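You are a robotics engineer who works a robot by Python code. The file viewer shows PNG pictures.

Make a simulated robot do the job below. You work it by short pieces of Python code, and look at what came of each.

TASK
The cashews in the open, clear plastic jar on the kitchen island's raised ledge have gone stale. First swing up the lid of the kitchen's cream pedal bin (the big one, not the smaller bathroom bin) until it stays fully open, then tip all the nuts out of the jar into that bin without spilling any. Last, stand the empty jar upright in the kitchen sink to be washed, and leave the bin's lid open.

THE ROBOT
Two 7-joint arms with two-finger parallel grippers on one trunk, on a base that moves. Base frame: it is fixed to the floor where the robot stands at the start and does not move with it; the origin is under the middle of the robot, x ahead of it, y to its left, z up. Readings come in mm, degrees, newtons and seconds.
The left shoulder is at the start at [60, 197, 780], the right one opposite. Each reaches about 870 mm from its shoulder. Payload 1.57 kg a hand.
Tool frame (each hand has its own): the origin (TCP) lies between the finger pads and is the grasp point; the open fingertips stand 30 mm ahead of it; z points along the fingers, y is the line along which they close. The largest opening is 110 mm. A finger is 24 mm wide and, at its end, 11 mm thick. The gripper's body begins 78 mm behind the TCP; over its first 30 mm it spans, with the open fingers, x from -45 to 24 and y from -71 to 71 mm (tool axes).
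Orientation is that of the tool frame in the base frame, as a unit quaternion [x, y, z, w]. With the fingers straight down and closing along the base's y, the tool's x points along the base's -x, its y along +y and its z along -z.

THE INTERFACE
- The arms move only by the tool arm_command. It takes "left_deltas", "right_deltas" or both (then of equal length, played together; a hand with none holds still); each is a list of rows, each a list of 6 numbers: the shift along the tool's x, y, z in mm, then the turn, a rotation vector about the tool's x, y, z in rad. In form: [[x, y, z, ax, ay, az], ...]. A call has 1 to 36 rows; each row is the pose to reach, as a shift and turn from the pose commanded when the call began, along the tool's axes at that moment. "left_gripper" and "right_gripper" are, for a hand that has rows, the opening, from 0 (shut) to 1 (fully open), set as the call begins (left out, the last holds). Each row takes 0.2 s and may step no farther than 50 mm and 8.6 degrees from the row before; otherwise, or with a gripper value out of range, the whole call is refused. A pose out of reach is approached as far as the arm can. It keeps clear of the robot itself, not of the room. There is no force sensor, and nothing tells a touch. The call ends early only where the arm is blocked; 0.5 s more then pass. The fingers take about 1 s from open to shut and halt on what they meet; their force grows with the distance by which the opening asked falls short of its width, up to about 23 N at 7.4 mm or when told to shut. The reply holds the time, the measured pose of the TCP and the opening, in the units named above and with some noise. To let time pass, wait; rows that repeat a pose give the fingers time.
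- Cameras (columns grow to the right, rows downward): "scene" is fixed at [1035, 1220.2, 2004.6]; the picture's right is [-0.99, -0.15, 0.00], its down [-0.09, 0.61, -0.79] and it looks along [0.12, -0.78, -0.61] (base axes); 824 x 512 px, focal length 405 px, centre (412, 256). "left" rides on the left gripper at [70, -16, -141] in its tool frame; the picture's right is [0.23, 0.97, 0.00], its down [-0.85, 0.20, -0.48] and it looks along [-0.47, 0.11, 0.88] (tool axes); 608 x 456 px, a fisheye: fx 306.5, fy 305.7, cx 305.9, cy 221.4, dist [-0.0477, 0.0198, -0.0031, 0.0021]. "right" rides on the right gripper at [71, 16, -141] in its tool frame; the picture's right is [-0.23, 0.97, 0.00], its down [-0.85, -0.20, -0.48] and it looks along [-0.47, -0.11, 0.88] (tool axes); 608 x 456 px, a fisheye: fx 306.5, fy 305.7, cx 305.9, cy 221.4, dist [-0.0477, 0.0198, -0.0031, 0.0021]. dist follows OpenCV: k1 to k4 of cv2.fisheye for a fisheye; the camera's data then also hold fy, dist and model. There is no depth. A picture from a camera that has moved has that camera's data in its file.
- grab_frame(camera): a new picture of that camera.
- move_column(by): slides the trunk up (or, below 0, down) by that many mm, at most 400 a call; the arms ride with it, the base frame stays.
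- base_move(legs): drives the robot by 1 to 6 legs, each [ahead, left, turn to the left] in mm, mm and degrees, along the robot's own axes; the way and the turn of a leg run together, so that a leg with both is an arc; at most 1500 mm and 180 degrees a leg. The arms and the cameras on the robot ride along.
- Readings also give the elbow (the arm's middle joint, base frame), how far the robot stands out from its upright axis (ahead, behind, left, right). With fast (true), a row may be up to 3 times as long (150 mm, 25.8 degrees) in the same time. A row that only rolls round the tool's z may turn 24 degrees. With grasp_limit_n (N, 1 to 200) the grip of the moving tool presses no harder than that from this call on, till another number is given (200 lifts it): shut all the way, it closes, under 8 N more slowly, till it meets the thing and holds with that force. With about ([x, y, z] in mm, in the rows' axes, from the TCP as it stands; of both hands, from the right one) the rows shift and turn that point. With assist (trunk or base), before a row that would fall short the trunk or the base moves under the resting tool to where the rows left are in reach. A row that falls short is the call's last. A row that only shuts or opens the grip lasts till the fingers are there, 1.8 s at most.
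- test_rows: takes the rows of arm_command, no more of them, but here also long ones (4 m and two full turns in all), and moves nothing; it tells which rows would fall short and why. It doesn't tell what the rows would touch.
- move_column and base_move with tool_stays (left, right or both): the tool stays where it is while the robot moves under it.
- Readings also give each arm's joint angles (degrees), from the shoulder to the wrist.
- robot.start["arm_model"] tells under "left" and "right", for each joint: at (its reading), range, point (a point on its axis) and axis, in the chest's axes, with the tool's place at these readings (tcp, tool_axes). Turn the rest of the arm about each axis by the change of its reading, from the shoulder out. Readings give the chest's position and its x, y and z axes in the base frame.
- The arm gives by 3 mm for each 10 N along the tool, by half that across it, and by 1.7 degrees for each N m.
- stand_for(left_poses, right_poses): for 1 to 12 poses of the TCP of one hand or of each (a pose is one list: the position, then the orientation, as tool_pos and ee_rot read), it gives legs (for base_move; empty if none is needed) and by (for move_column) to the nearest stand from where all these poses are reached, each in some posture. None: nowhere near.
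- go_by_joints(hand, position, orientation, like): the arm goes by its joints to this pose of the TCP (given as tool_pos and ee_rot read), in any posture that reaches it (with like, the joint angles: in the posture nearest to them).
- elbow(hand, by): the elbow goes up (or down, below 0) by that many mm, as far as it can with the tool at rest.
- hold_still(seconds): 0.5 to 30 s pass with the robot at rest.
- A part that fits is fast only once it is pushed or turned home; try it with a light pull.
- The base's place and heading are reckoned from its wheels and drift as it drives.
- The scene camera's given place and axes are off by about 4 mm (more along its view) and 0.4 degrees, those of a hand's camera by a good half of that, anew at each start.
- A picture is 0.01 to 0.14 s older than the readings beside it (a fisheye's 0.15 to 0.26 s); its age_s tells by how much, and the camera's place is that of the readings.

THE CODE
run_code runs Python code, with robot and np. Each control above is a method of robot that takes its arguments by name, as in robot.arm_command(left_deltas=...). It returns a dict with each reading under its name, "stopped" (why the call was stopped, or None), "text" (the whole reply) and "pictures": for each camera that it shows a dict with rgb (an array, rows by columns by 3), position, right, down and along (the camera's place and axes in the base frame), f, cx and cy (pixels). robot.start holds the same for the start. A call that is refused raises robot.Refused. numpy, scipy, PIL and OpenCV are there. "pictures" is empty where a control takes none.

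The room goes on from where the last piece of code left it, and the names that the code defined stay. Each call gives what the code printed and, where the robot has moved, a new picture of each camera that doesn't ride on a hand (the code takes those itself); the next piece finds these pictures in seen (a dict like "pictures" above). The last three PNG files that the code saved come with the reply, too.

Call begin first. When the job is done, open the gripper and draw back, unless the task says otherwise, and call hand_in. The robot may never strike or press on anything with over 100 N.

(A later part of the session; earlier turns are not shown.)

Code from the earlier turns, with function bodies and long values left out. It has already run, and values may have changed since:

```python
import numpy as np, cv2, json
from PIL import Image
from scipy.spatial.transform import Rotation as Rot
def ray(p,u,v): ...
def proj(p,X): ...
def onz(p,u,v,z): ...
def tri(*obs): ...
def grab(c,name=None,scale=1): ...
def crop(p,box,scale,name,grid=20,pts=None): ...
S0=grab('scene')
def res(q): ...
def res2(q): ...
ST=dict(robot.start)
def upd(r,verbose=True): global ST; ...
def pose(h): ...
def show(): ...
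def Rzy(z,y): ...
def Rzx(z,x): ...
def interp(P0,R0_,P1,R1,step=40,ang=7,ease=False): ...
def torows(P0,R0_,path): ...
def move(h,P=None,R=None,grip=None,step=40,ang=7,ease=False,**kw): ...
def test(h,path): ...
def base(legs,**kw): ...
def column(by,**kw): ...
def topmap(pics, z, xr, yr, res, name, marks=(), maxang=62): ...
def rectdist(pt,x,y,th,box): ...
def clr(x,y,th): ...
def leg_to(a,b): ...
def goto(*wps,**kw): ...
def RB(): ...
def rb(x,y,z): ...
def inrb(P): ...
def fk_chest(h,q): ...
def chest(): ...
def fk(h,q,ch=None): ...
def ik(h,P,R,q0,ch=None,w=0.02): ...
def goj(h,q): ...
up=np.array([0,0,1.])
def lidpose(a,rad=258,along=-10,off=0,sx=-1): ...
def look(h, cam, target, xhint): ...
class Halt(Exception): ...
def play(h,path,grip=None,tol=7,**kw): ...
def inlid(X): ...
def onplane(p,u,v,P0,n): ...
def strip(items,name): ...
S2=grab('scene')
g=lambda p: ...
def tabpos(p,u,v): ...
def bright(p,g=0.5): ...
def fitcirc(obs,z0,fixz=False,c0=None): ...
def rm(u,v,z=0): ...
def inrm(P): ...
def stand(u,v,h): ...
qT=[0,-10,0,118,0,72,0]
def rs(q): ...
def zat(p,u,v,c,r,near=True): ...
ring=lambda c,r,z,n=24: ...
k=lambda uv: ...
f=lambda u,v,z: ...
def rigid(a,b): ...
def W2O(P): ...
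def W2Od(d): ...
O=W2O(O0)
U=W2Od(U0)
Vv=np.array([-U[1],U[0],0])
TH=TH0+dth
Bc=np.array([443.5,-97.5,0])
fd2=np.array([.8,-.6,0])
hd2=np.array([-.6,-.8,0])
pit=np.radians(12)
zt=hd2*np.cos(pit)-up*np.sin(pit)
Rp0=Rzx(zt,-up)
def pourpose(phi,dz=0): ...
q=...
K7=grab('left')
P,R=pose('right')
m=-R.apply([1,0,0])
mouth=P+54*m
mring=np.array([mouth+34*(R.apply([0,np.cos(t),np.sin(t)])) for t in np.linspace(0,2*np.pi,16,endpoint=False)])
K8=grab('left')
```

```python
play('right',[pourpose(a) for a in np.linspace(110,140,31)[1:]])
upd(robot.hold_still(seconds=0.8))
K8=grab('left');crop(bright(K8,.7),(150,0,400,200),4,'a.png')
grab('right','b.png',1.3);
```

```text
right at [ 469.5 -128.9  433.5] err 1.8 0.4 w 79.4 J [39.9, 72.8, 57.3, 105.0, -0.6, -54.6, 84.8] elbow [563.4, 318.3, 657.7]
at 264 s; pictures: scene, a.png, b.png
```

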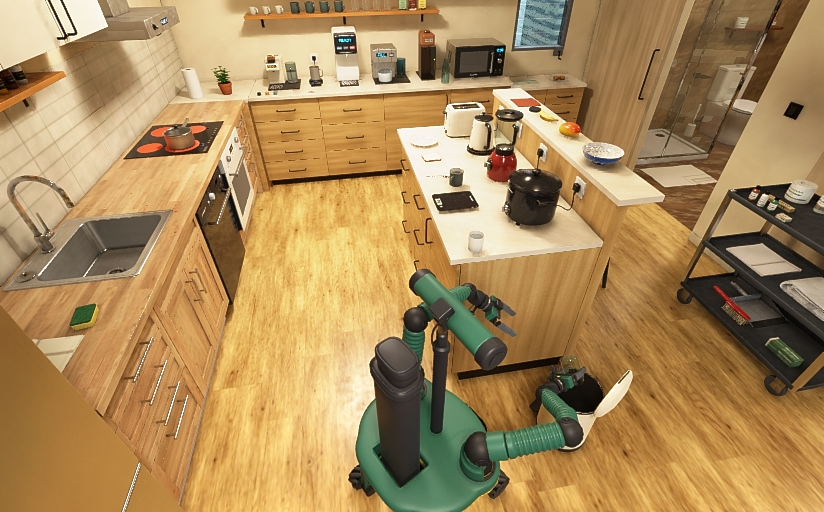

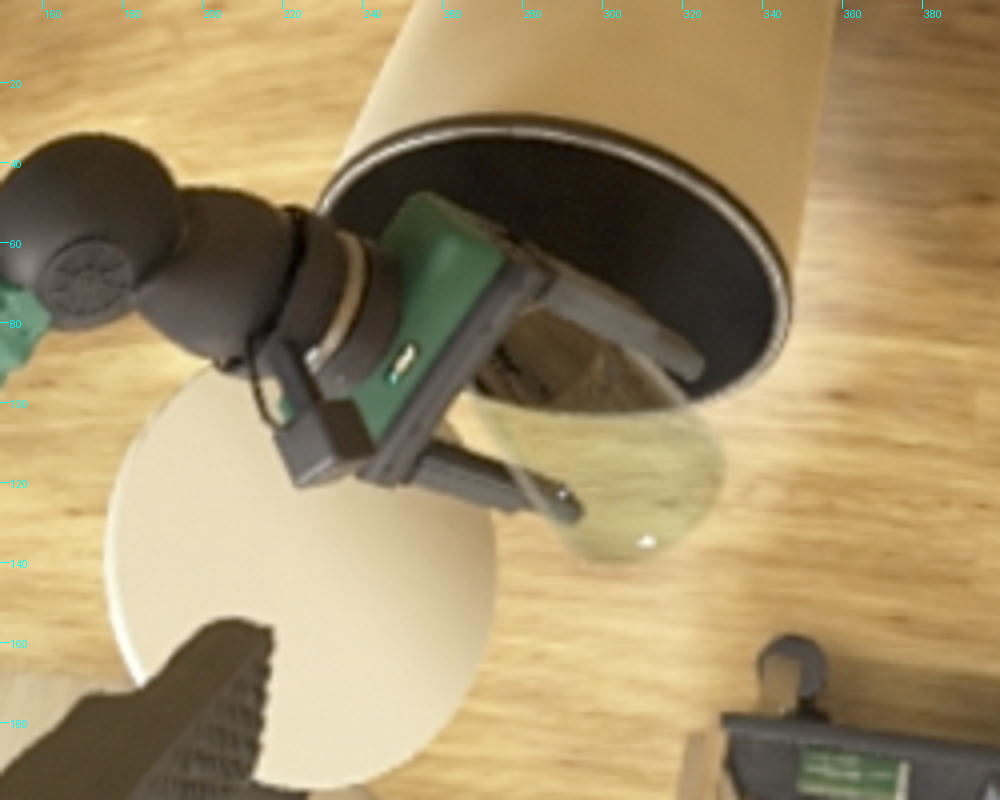

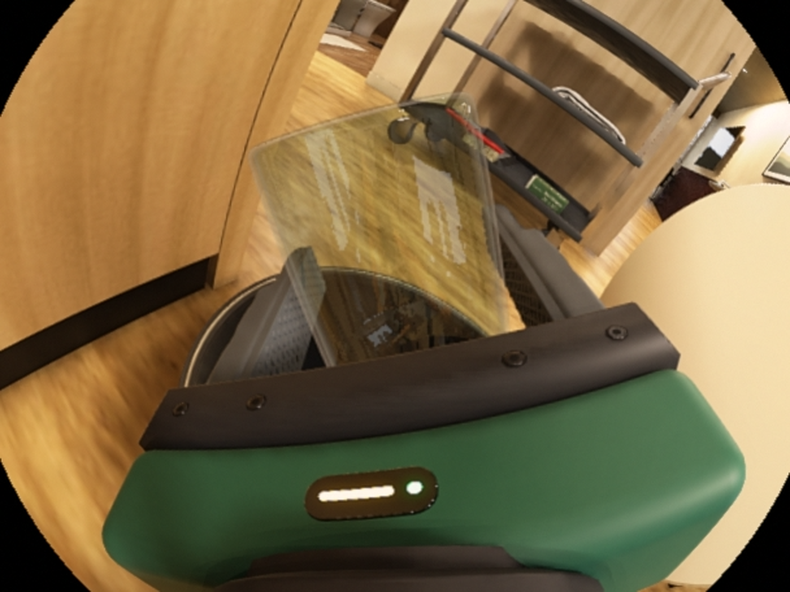

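```python
play('right',[pourpose(a) for a in np.linspace(140,176,16)[1:]])
P,R=pourpose(176)
play('right',[(P+up*d,R) for d in (14,0,14,0,14,0,0,0,0)])
K8=grab('left');crop(bright(K8,.7),(150,0,400,200),4,'a.png')
play('right',[pourpose(a,dz=np.interp(a,[0,120,176],[10,10,0])) for a in np.linspace(176,0,30)[1:]])
upd(robot.hold_still(seconds=0.8))
K9=grab('left');crop(bright(K9,.7),(150,0,400,200),4,'b.png')
grab('right','c.png',1.3);
```

```text
right at [ 441.8 -108.2  424.1] err 2.3 0.1 w 79.4 J [50.2, 85.7, 68.2, 104.1, -4.0, -50.5, 105.0] elbow [547.9, 370.7, 594.3]
right at [ 440.  -108.1  426.2] err 1.4 0.1 w 79.4 J [50.2, 85.8, 68.5, 103.8, -3.7, -50.0, 104.7] elbow [548.4, 368.1, 592.2]
right at [ 480.6 -125.7  479.1] err 1.9 0.4 w 79.4 J [4.5, 43.4, 10.8, 108.9, 4.4, -50.3, -9.4] elbow [699.3, 228.8, 788.7]
at 276 s; pictures: scene, a.png, b.png, c.png
```

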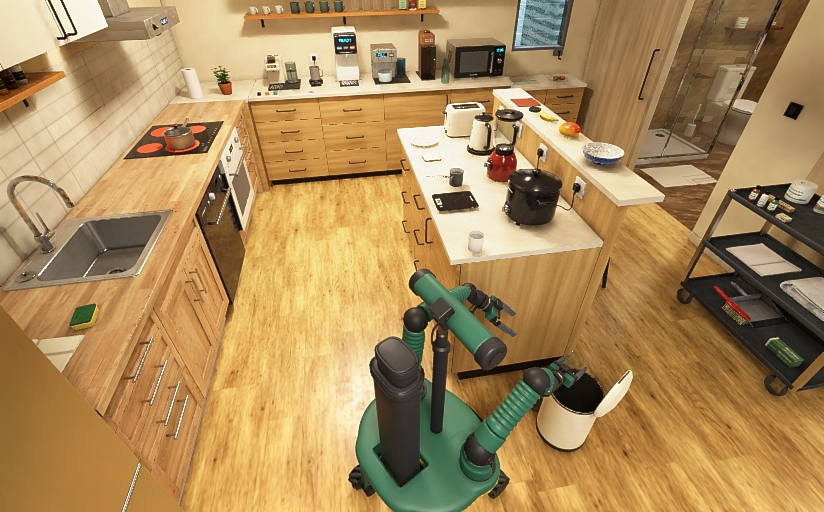

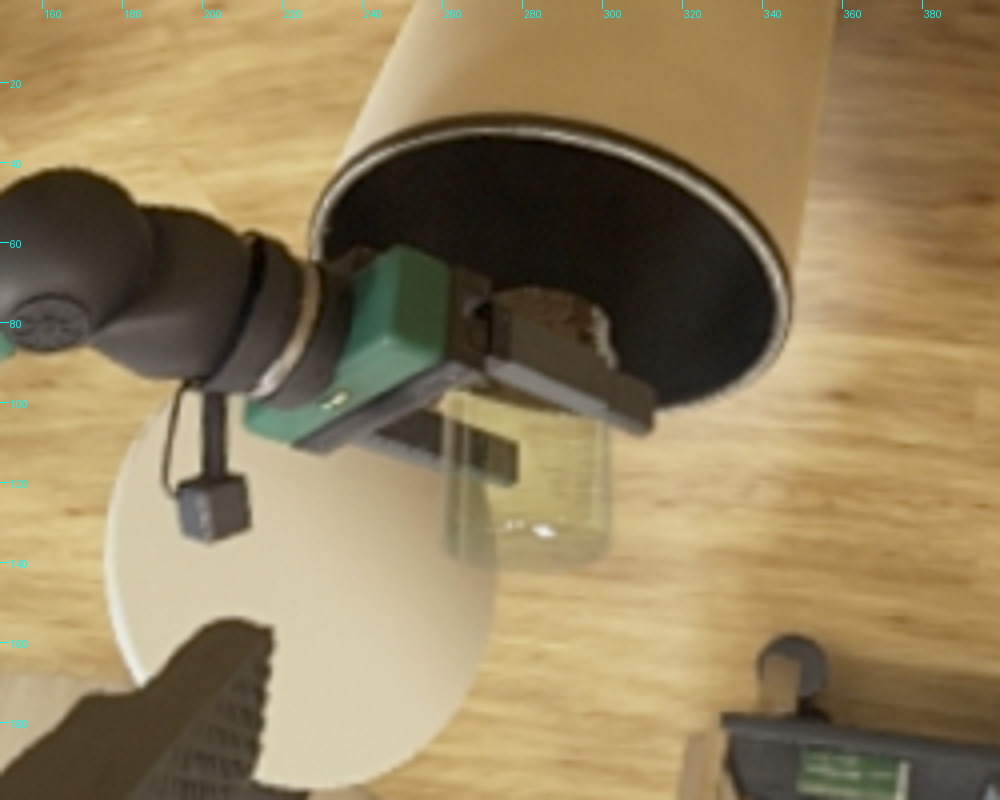

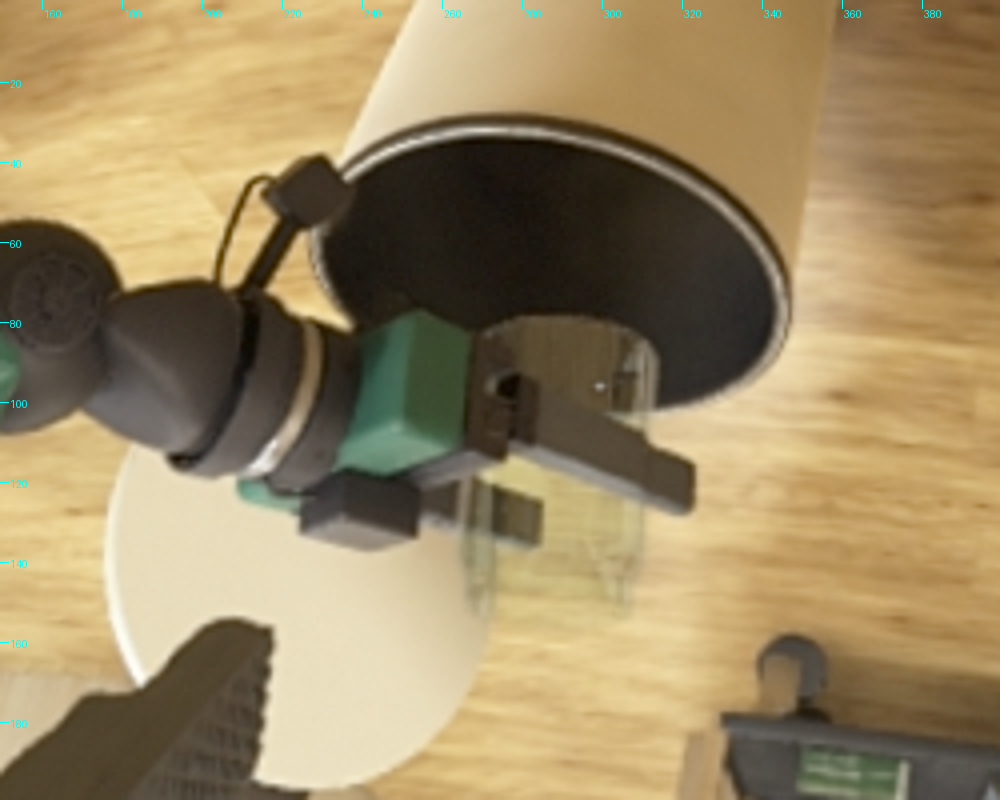

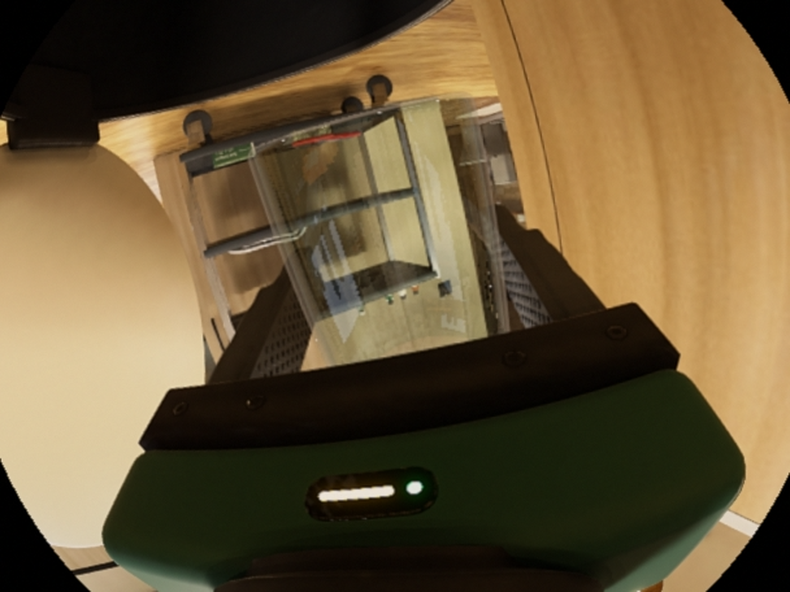

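```python
P,R=pose('right')
move('right',P+up*120-hd2*40,None,step=25,ease=True)
move('right',rb(580,-215,720),Rzx(RB().apply([1,0,0]),-up),step=25,ease=True)
column(200)
move('right',rb(500,-400,920),Rzx(RB().apply([1,-.8,0]),-up),step=30,ease=True)
cam=Bc+up*860+RB().apply([-170,110,0])
R=Rzx(RB().apply([.32,-.2,-1]),RB().apply([-1,.6,0]));P=cam-R.apply([70,-16,-141])
q,e=ik('left',P,R,[-30,40,0,60,0,70,0]);print(inrb(P),q,e,inrm(P),inrm(fk('left',q)[2][3]))
```

```text
right at [504.  -93.1 599.7] err 1.2 0.1 w 79.4 J [5.4, 21.3, 11.5, 117.7, 7.6, -37.1, -9.0] elbow [760.0, 297.0, 861.7]
right at [514.8   5.9 718.8] err 2.0 0.3 w 79.4 J [13.1, -1.8, 9.1, 132.3, -6.7, -40.7, 5.0] elbow [841.9, 390.4, 895.1]
chest [1046.8, 331.6, 781.8] [-279.0, 711.0]
right at [420.9 184.  919.6] err 0.7 0.2 w 79.4 J [22.1, -6.3, 10.4, 136.7, 38.2, -46.8, -27.1] elbow [856.2, 401.4, 1094.8]
[ 643.467 -143.481  752.68 ] [-29.563  64.843   0.206  13.61    0.618  80.723  -1.077] 1.2820941757594693 [-439.708  356.208  752.68 ] [-56.589 344.583 882.774]
at 288 s; pictures: scene
```

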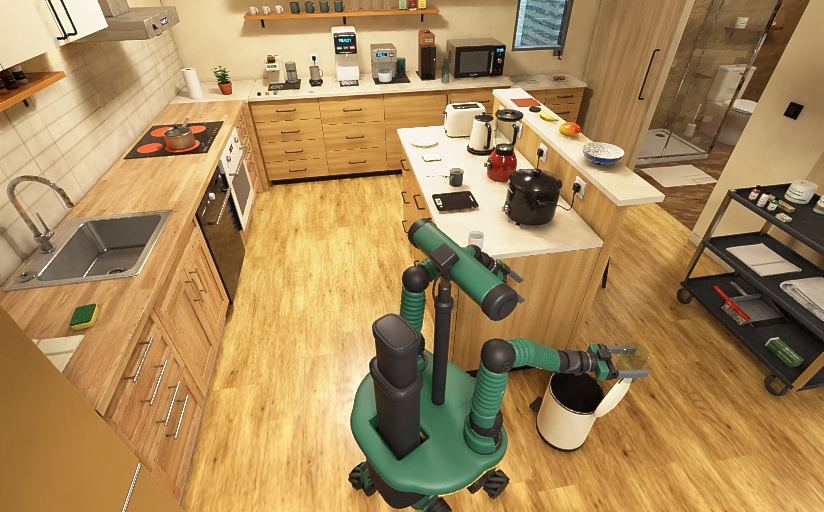

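```python
cam=Bc+up*840+RB().apply([-175,115,0])
R=Rzx(RB().apply([.45,-.28,-1]),RB().apply([-1,.6,0]));P=cam-R.apply([70,-16,-141])
q,e=ik('left',P,R,[-30,40,0,60,0,70,0]);print(inrb(P),q,e)
move('left',P,R,step=30)
upd(robot.hold_still(seconds=0.6))
K10=grab('left','a.png',1.5)
u,v=proj(K10,Bc+up*200);u,v=int(u),int(v)
crop(bright(K10,.6),(u-100,max(0,v-85),u+100,max(0,v-85)+180),5,'b.png')
```

```text
[ 649.25  -145.011  748.054] [-29.058  49.834   0.714  45.486   0.67   56.771  -1.499] 0.0038090884025045488
left at [526.2 -92.  750.1] err 2.9 0.2 w 110.0 J [-28.9, 49.6, 1.2, 45.4, 0.2, 56.7, -1.3] elbow [924.5, 62.4, 955.6]
at 291 s; pictures: scene, a.png, b.png
```

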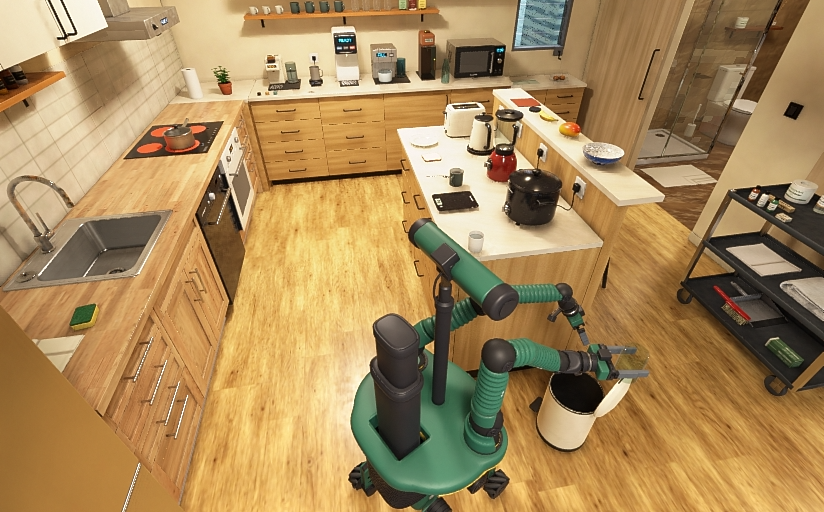

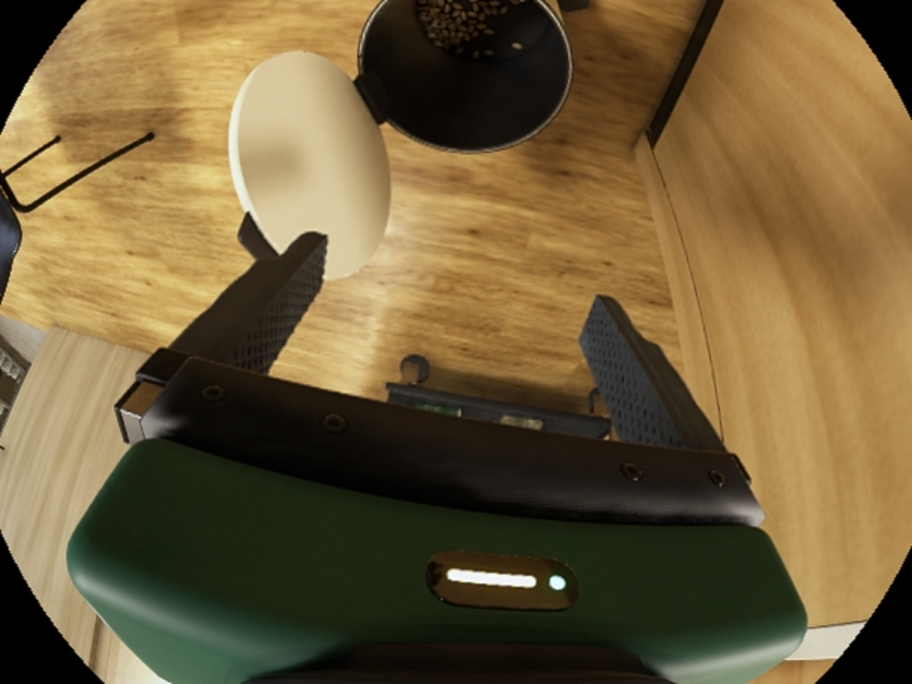

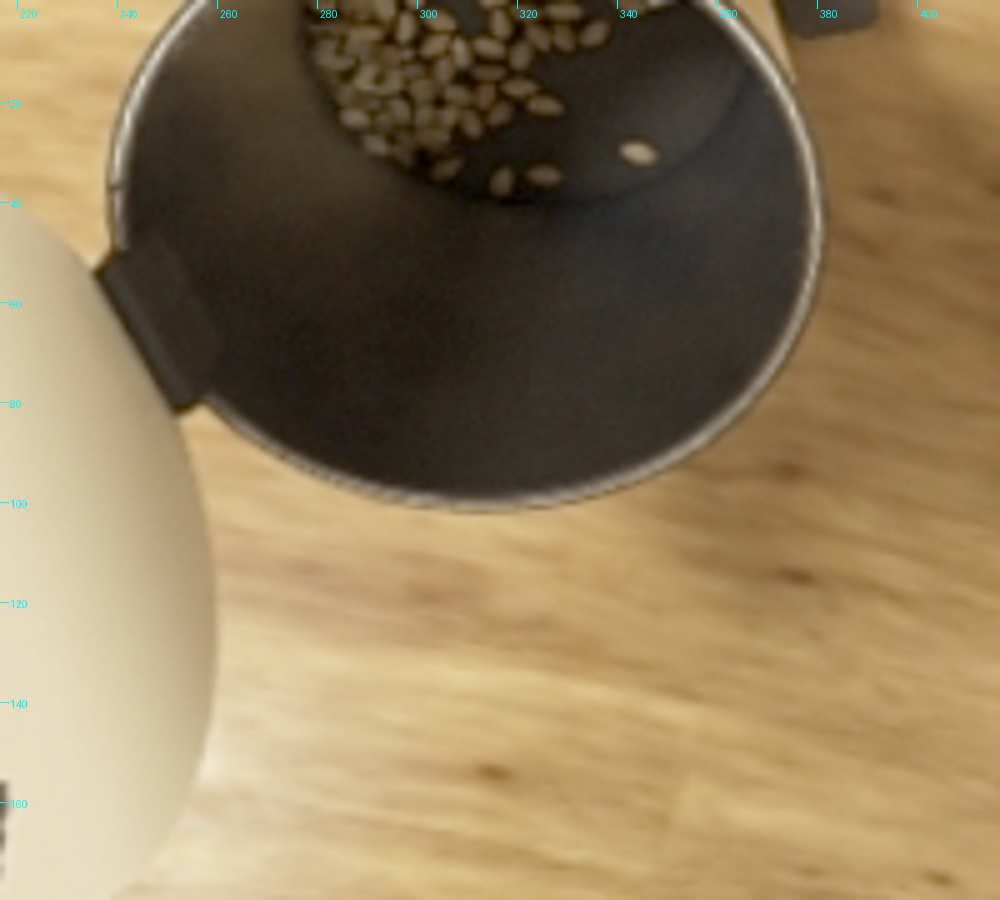

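```python
R=Rzx(RB().apply([.05,-.05,-1]),RB().apply([-1,.6,0]))
move('left',rb(540,-90,740),R,step=25)
upd(robot.hold_still(seconds=0.6))
K11=grab('left','a.png',2)
S3=grab('scene');strip([(p,(500,340,670,490),4) for p in (S2,S3)],'b.png')
goj('left',qT)
move('right',rb(580,-215,880),Rzx(RB().apply([1,0,0]),-up),step=30,ease=True)
column(380)
```

```text
left at [640.  -39.  738.4] err 2.0 0.2 w 110.0 J [-27.7, 41.8, 4.6, 56.4, -2.2, 77.7, 0.9] elbow [951.7, 70.5, 991.8]
left [986.4 -61.2 791.5] [-1.4, -10.1, -1.1, 117.8, -0.2, 72.3, 0.1]
right at [517.3   7.3 880.1] err 1.4 0.1 w 79.4 J [15.2, 3.3, 12.2, 135.9, -4.1, -49.4, 1.9] elbow [819.7, 370.7, 1092.8]
chest [1047.5, 332.3, 1160.9] [-659.0, 331.0]
at 304 s; pictures: scene, a.png, b.png
```

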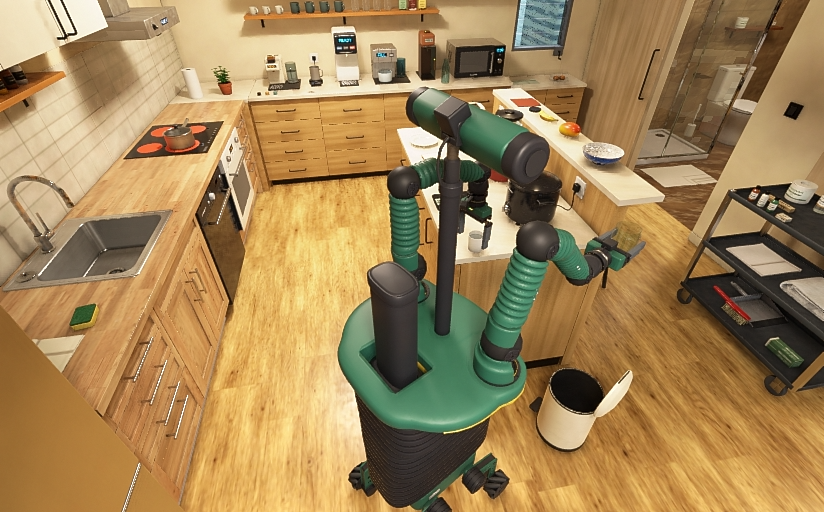

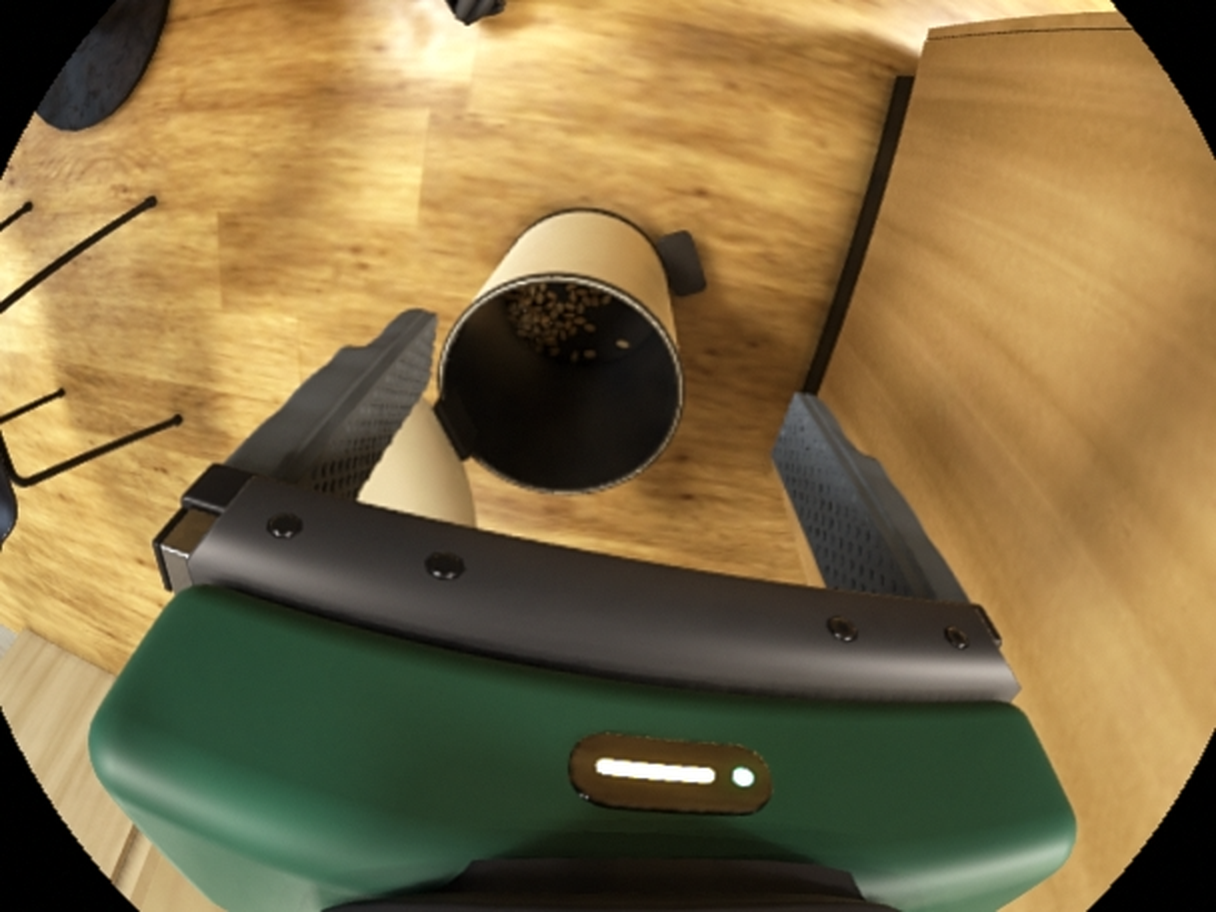

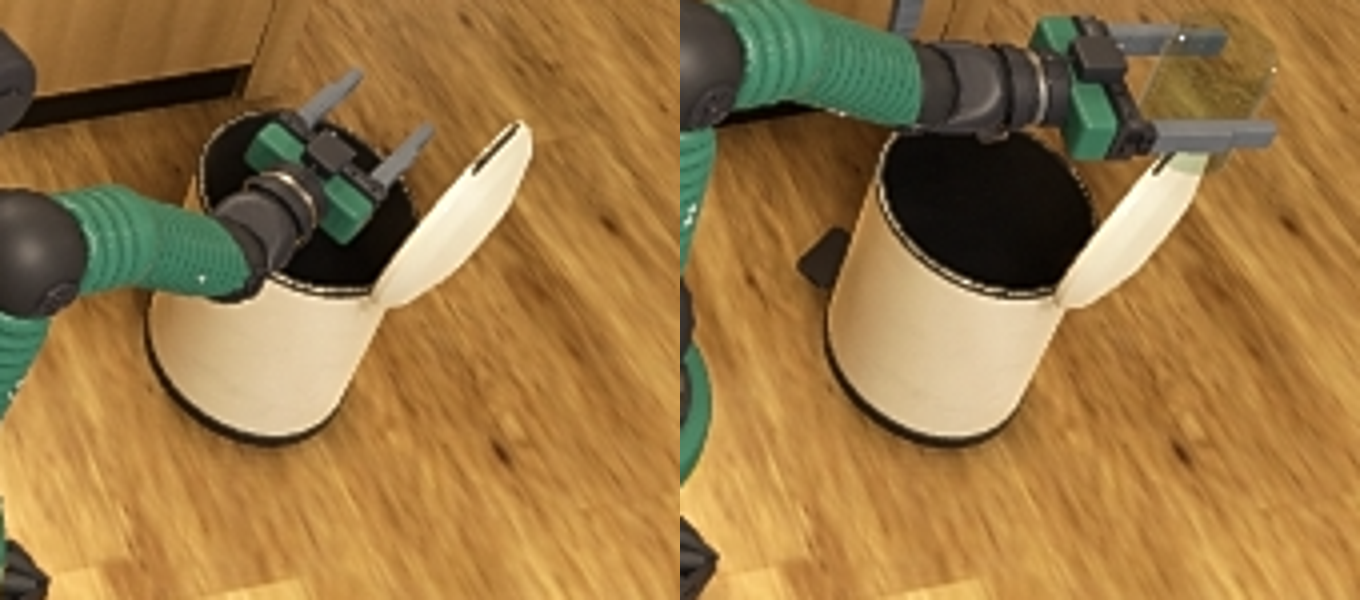

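```python
goto(stand(560,480,-130),stand(600,300,-90))
goto(stand(610,-450,-90))
goto(stand(640,-520,0))
print(inrm(ST['robot x, y, heading'][:2]))
cam=rb(430,170,1400)
P,R=look('left',cam,rb(800,170,800),-up);q,e=ik('left',P,R,qT);print(inrb(P),q,e)
goj('left',q);upd(robot.hold_still(seconds=0.6))
M1=grab('left','a.png',1.5)
```

```text
base [1519.8, 274.6, -67.8] out [617.0, 314.0, 304.0, 302.0]
base [1815.2, -396.2, -64.9] out [617.0, 315.0, 303.0, 302.0]
base [1870.3, -471.1, 22.5] out [618.0, 322.0, 307.0, 306.0]
[ 639.131 -522.595    0.   ]
[ 563.591  186.    1316.727] [-0.79   6.204  0.397 79.814 -0.793 62.318  1.565] 0.006832339808982329
left [2320.4  -83.6 1318.1] [-0.7, 6.1, 0.6, 79.8, -0.9, 62.5, 1.6]
at 321 s; pictures: scene, a.png
```

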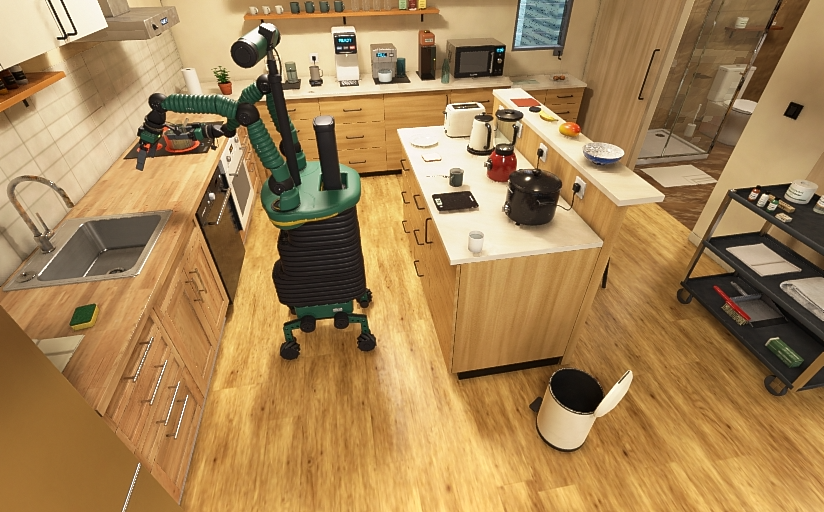

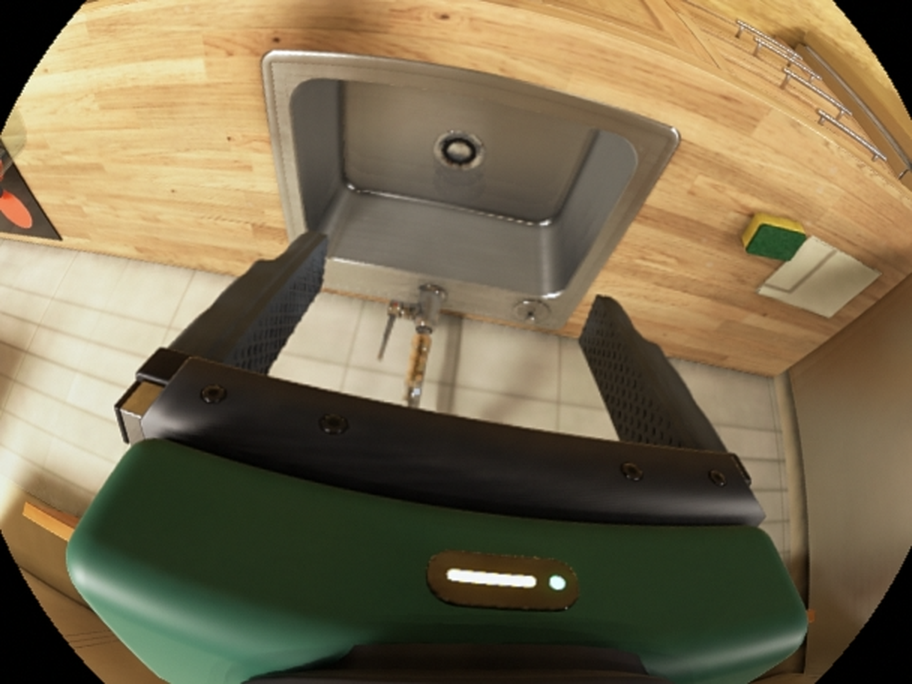

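```python
cam=rb(470,400,1250)
P,R=look('left',cam,rb(830,60,780),-up);q,e=ik('left',P,R,ST['left_joint angles']);print(inrb(P),q,e)
move('left',P,R,step=30);upd(robot.hold_still(seconds=0.6))
M2=grab('left','a.png',1.5)
crop(M1,(160,10,470,250),3.5,'b.png')
crop(S0,(0,165,185,300),6,'c.png')
```

```text
[ 590.371  308.324 1203.703] [ 39.718  24.387  13.08   83.761  43.89   63.137 -89.094] 0.018695916823919804
left at [2296.5   40.4 1201.8] err 3.1 0.4 w 110.0 J [30.1, 23.3, -0.8, 85.1, 50.6, 65.8, -93.4] elbow [1946.5, -145.7, 1434.1]
at 324 s; pictures: scene, a.png, b.png, c.png
```

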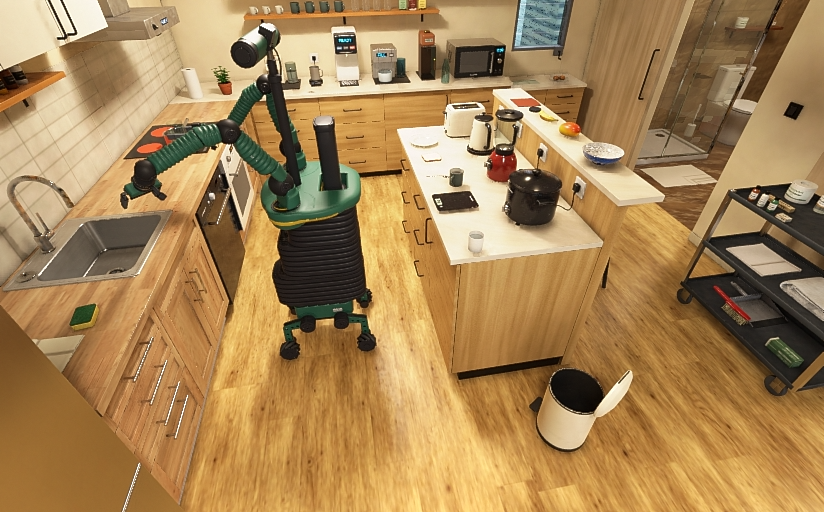

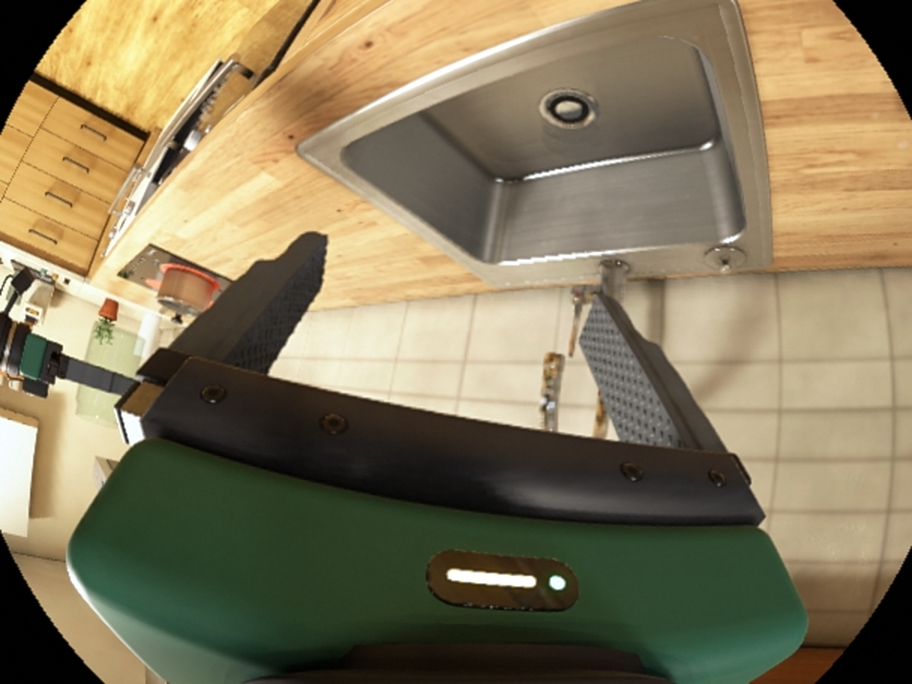

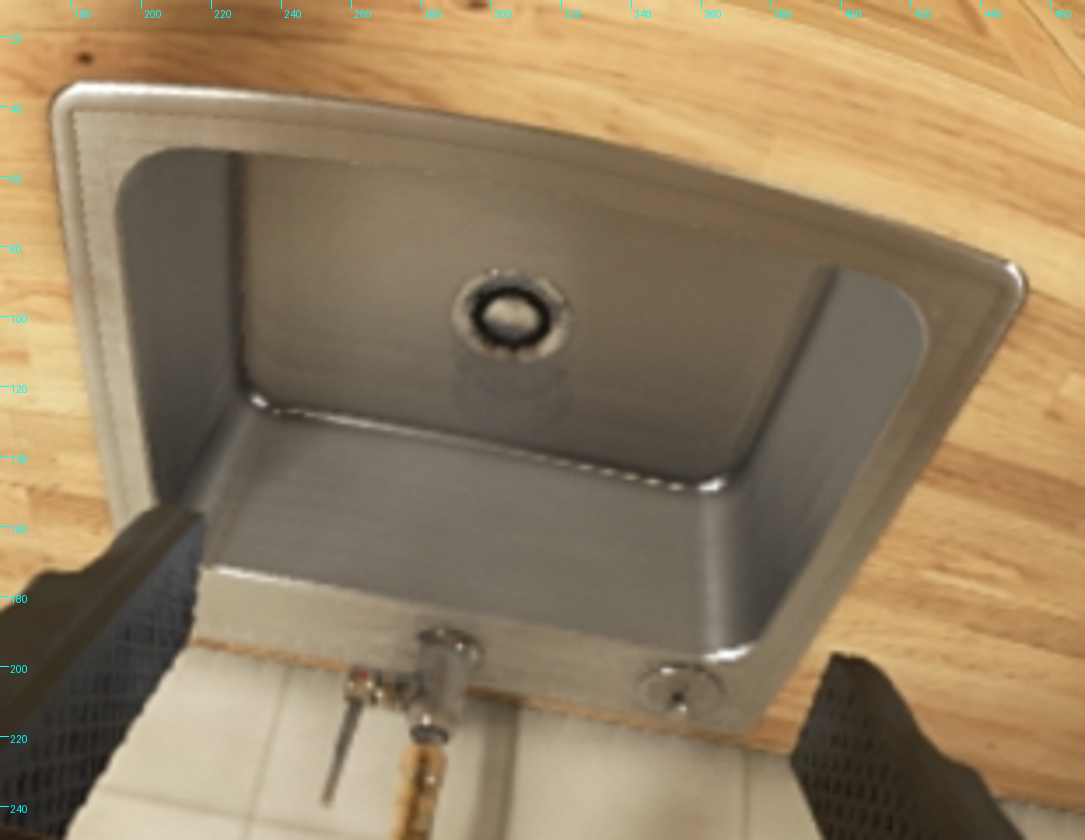

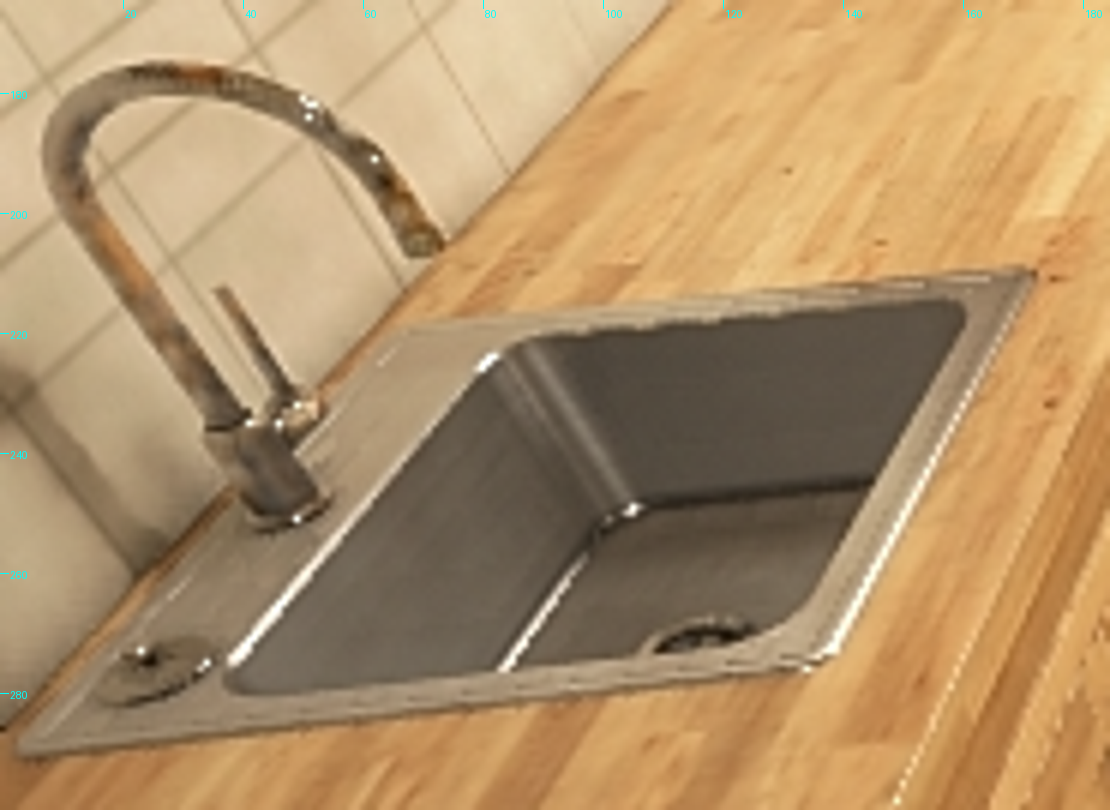

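```python
def T(a,b):
    X,r=tri((M1,*a),(M2,*b));return inrm(X).round(1),r
print('drain',T((305.5,99.5),(379,71)))
print('corner FR',T((177,35.5),(198,99.5)))
print('knot',T((183.7,26),(246.5,29.5)))
print('plug',T((353.5,209),(483.5,176)))
print('lever tip',T((253,239),(380.5,236.5)))
print('floor back right',T((233,124),(333,120)),'floor back left',T((363,148),(471,97)))
f=lambda p,u,v,z:inrm(onz(p,u,v,z)).round()
print('basin rim',f(M1,193,68,903),f(M1,205,150,903),f(M1,215,51,903),f(M1,400,87,903),f(M1,425,105,903),f(M1,380,185,903),f(M1,290,185,903))
print('counter edge',f(M1,380,20,900),f(M1,450,44,900),f(M2,190,48,900),f(M2,150,78,900))
def roommap(p,z,ur,vr,res,name):
    us=np.arange(ur[1],ur[0],-res);vs=np.arange(vr[1],vr[0],-res)
    Vg,Ug=np.meshgrid(vs,us);P=O+Ug.reshape(-1,1)*U+Vg.reshape(-1,1)*Vv+up*z
    uv=proj(p,P).astype(np.float32);w=cv2.remap(p['rgb'],uv[:,0].reshape(Ug.shape),uv[:,1].reshape(Ug.shape),cv2.INTER_CUBIC)
    for u in range(int(np.ceil(ur[0]/100))*100,ur[1],100):
        y=int((ur[1]-u)/res);cv2.line(w,(0,y),(w.shape[1],y),(0,160,255),1);cv2.putText(w,str(u),(2,y-2),0,.4,(0,255,255))
    for v in range(int(np.ceil(vr[0]/100))*100,vr[1],100):
        x=int((vr[1]-v)/res);cv2.line(w,(x,0),(x,w.shape[0]),(0,160,255),1);cv2.putText(w,str(v),(x+2,12),0,.4,(0,255,255))
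    Image.fromarray(w).save(name)
roommap(M1,900,(1100,1950),(-1300,100),1.3,'a.png');roommap(M2,900,(1100,1950),(-1300,100),1.3,'b.png')
```

```text
drain (array([1576.9, -348.1,  728.4]), [0.8, 0.8])
corner FR (array([1330.8, -613.7,  909.5]), [2.3, 2.3])
knot (array([1522.5, -844.9,  381.4]), [35.4, 35.4])
plug (array([1765. , -150.4,  924.5]), [3.9, 3.9])
lever tip (array([1783.2, -407.2, 1062.9]), [1.2, 1.2])
floor back right (array([1701.8, -543.3,  746.5]), [0.1, 0.1]) floor back left (array([1680.2, -153.1,  760.7]), [2.3, 2.3])
basin rim [1407. -586.  903.] [1658. -575.  903.] [1362. -539.  903.] [1356. -185.  903.] [1378. -121.  903.] [1656. -114.  903.] [1739. -340.  903.]
counter edge [1237. -265.  900.] [1232. -135.  900.] [1233. -516.  900.] [1229. -658.  900.]
at 324 s; pictures: a.png, b.png
```

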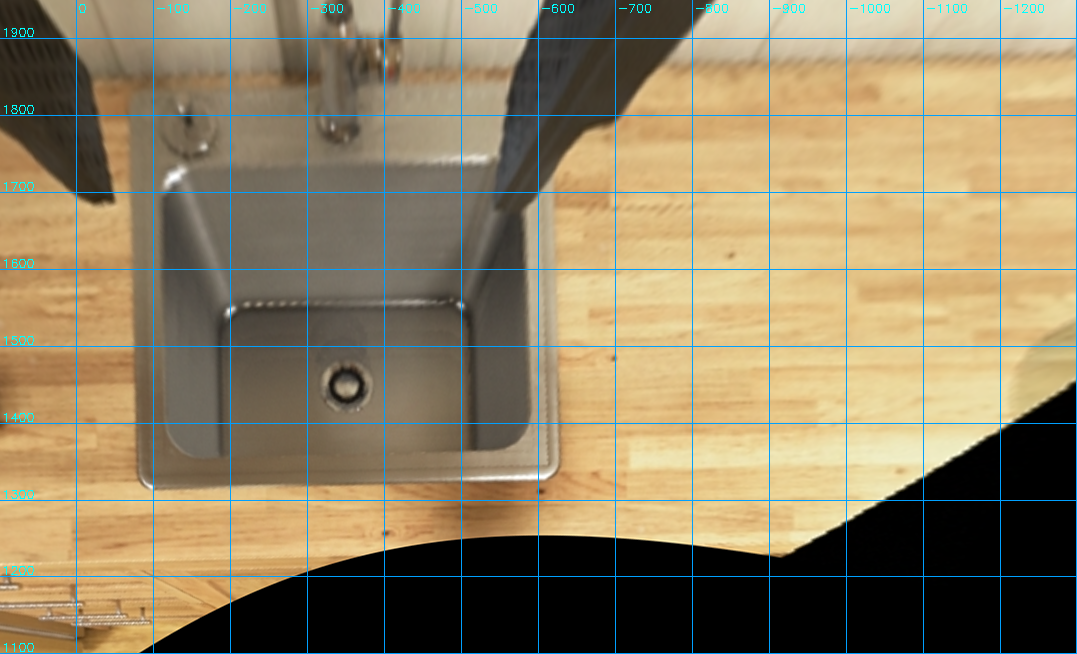

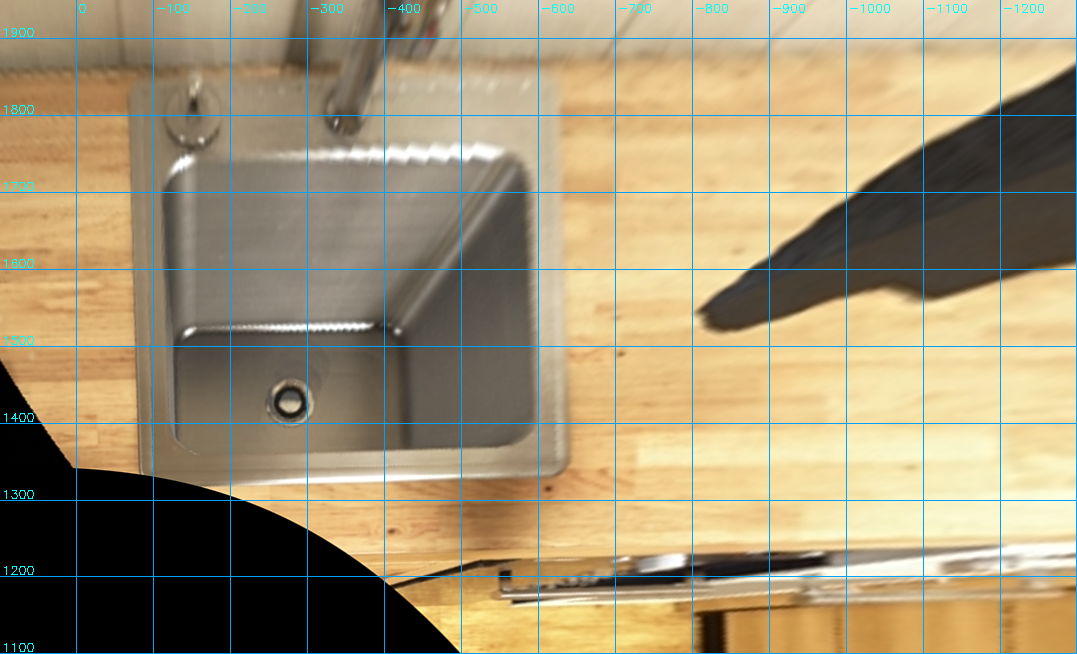

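```python
goj('left',qT)
goto(stand(760,-560,1))
column(-180)
print(inrm(ST['robot x, y, heading'][:2]),ST['robot x, y, heading'][2]-TH,inrm(pose('right')[0]))
Rs=Rzx(U,-up)
print(ik('right',rm(1355,-780,975),Rs,ST['right_joint angles']))
move('right',rm(1340,-780,1010),Rs,step=15,ease=True)
upd(robot.hold_still(seconds=0.6))
N1=grab('right','a.png',1.5)
```

```text
left [2116.8 -156.7 1169.2] [0.3, -10.2, 0.1, 117.9, -0.1, 72.2, 0.0]
base [1994.9, -458.8, 24.2] out [616.0, 321.0, 289.0, 287.0]
chest [1995.6, -458.8, 981.8] [-478.0, 512.0]
[ 758.189 -562.097    0.   ] 0.9432693511860322 [1349.334 -763.707 1081.5  ]
(array([ 17.857,  23.728,  13.355, 137.258,  -4.955, -70.022,  -3.674]), np.float64(0.005647684226078794))
right at [2616.4 -433.8 1010.3] err 1.7 0.4 w 79.4 J [19.5, 14.4, 14.0, 140.6, -5.7, -64.4, -0.8] elbow [2237.7, -597.1, 1274.6]
at 333 s; pictures: scene, a.png
```

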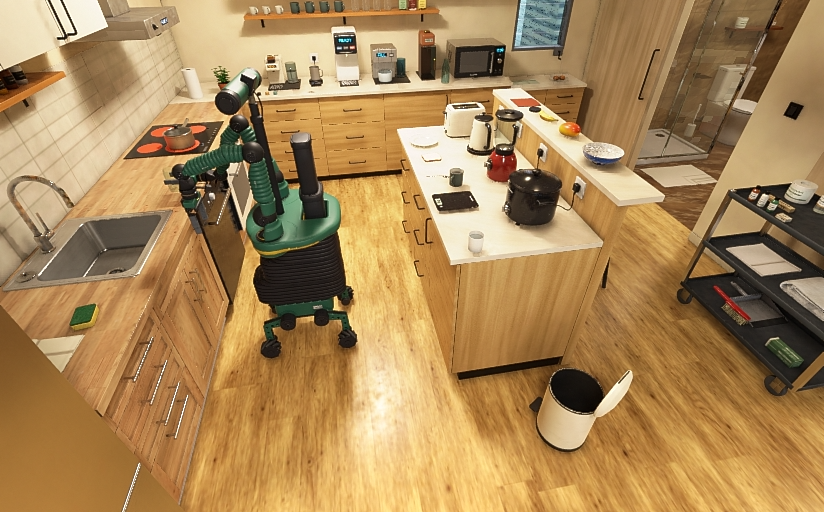

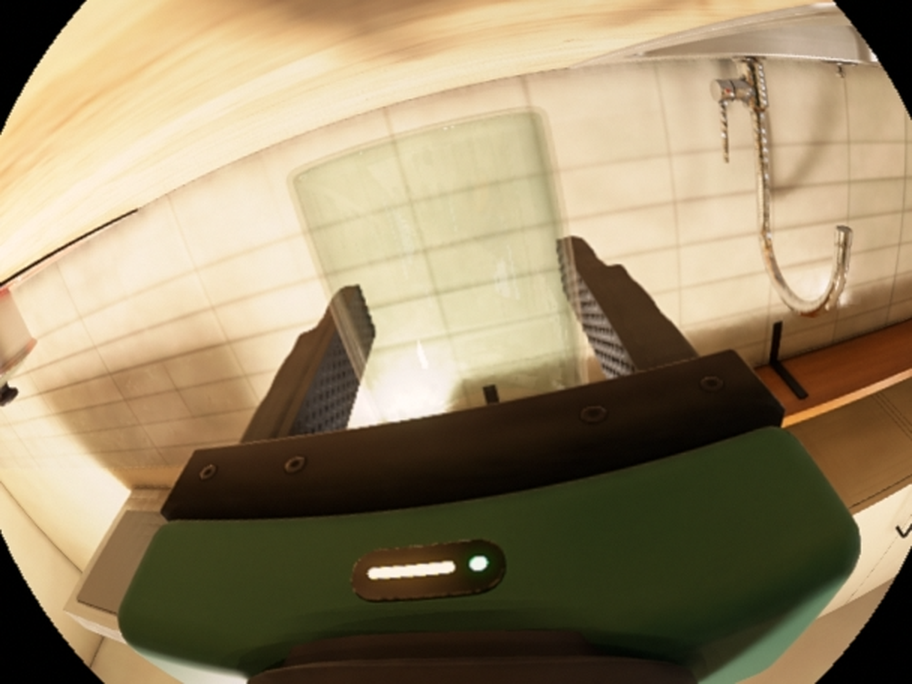

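```python
P,R=pose('right');jc=P+U*3
print('TCP',P,'cam',N1['position'])
print('jar bottom near',zat(N1,415/1.5,128/1.5,jc,38),'corners',zat(N1,292/1.5,177/1.5,jc,40),zat(N1,541/1.5,109/1.5,jc,40))
print('counter back edge',inrm(onplane(N1,400/1.5,103/1.5,rm(1872,0),U)),inrm(onplane(N1,200/1.5,180/1.5,rm(1880,0),U)))
X,r=tri((N1,843/1.5,228/1.5),(M2,552/1.5,356/1.5));print('spout tip',inrm(X),r)
move('right',rm(1345,-780,990),Rs,step=5)
upd(robot.hold_still(seconds=0.6))
N2=grab('right','a.png',1.5)
```

```text
TCP [2616.2 -433.6 1010.5] cam [2478.  -471.7  940.5]
jar bottom near [2581.53  -438.984  942.956] corners [2601.763 -468.536  945.979] [2595.047 -395.629  945.911]
counter back edge [1872.    -839.98   913.158] [ 1880.    -1197.472   918.878]
spout tip [1583.865 -345.526 1116.865] [3.5, 3.5]
right at [2619.2 -430.8  989. ] err 1.8 0.5 w 79.4 J [18.7, 19.6, 13.7, 140.0, -5.4, -69.1, -2.9] elbow [2266.7, -593.6, 1265.7]
at 335 s; pictures: scene, a.png
```

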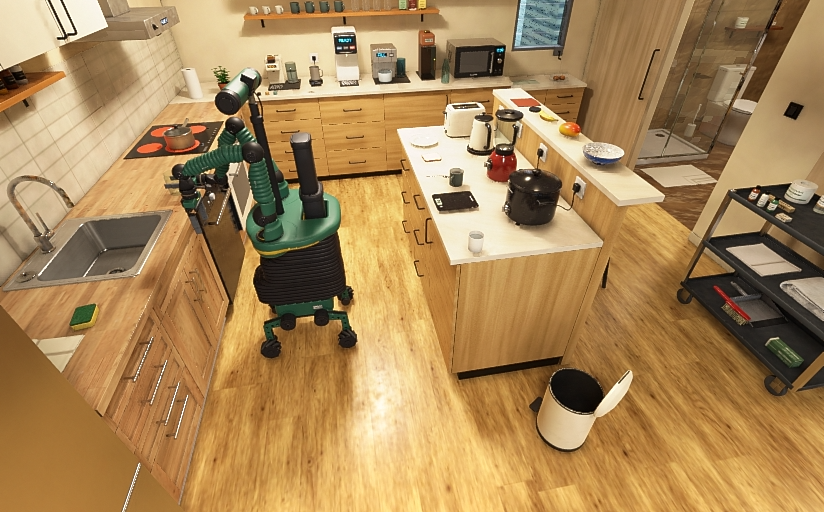

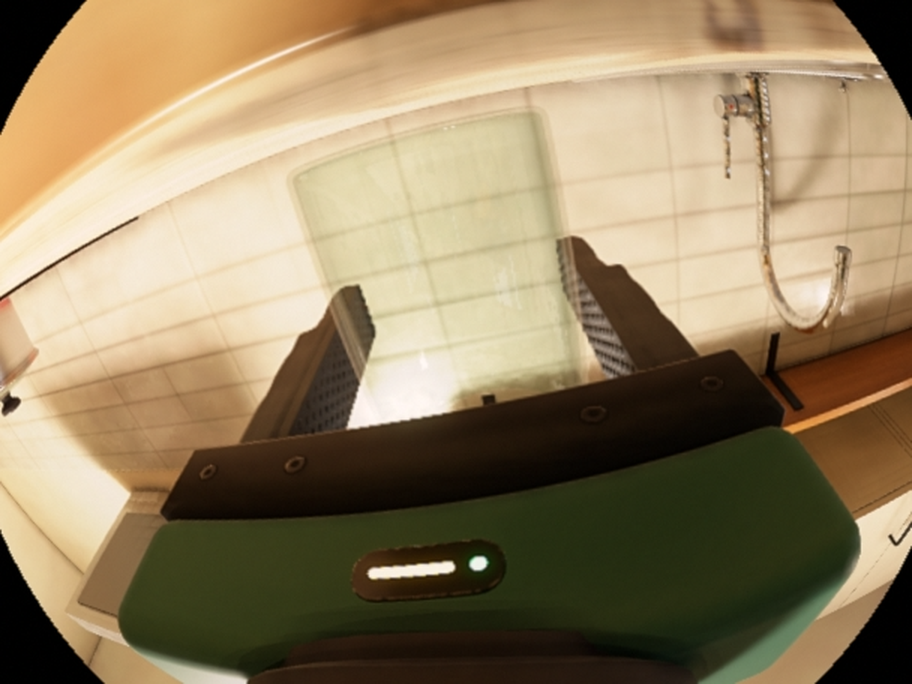

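```python
move('right',rm(1345,-780,981),Rs,step=3)
upd(robot.hold_still(seconds=0.6))
N3=grab('right','a.png',1.5)
for u in (1255,1265,1275): print(u,inrm(onplane(N2,300/1.5,44/1.5,rm(u,0),U)),inrm(onplane(N2,200/1.5,94/1.5,rm(u,0),U)))
print(N2['position'],N3['position'],pose('right')[0])
```

```text
right at [2620.1 -430.7  981.9] err 1.1 0.7 w 79.4 J [18.3, 21.2, 13.7, 139.8, -4.5, -70.4, -3.7] elbow [2270.4, -593.5, 1261.5]
1255 [1255.    -777.125  904.084] [1255.    -791.633  904.822]
1265 [1265.    -780.077  901.706] [1265.    -797.319  902.583]
1275 [1275.    -783.029  899.329] [1275.    -803.005  900.345]
[2481.7 -469.4  916.7] [2484.2 -468.1  909.1] [2620.1 -430.6  982. ]
at 336 s; pictures: scene, a.png
```

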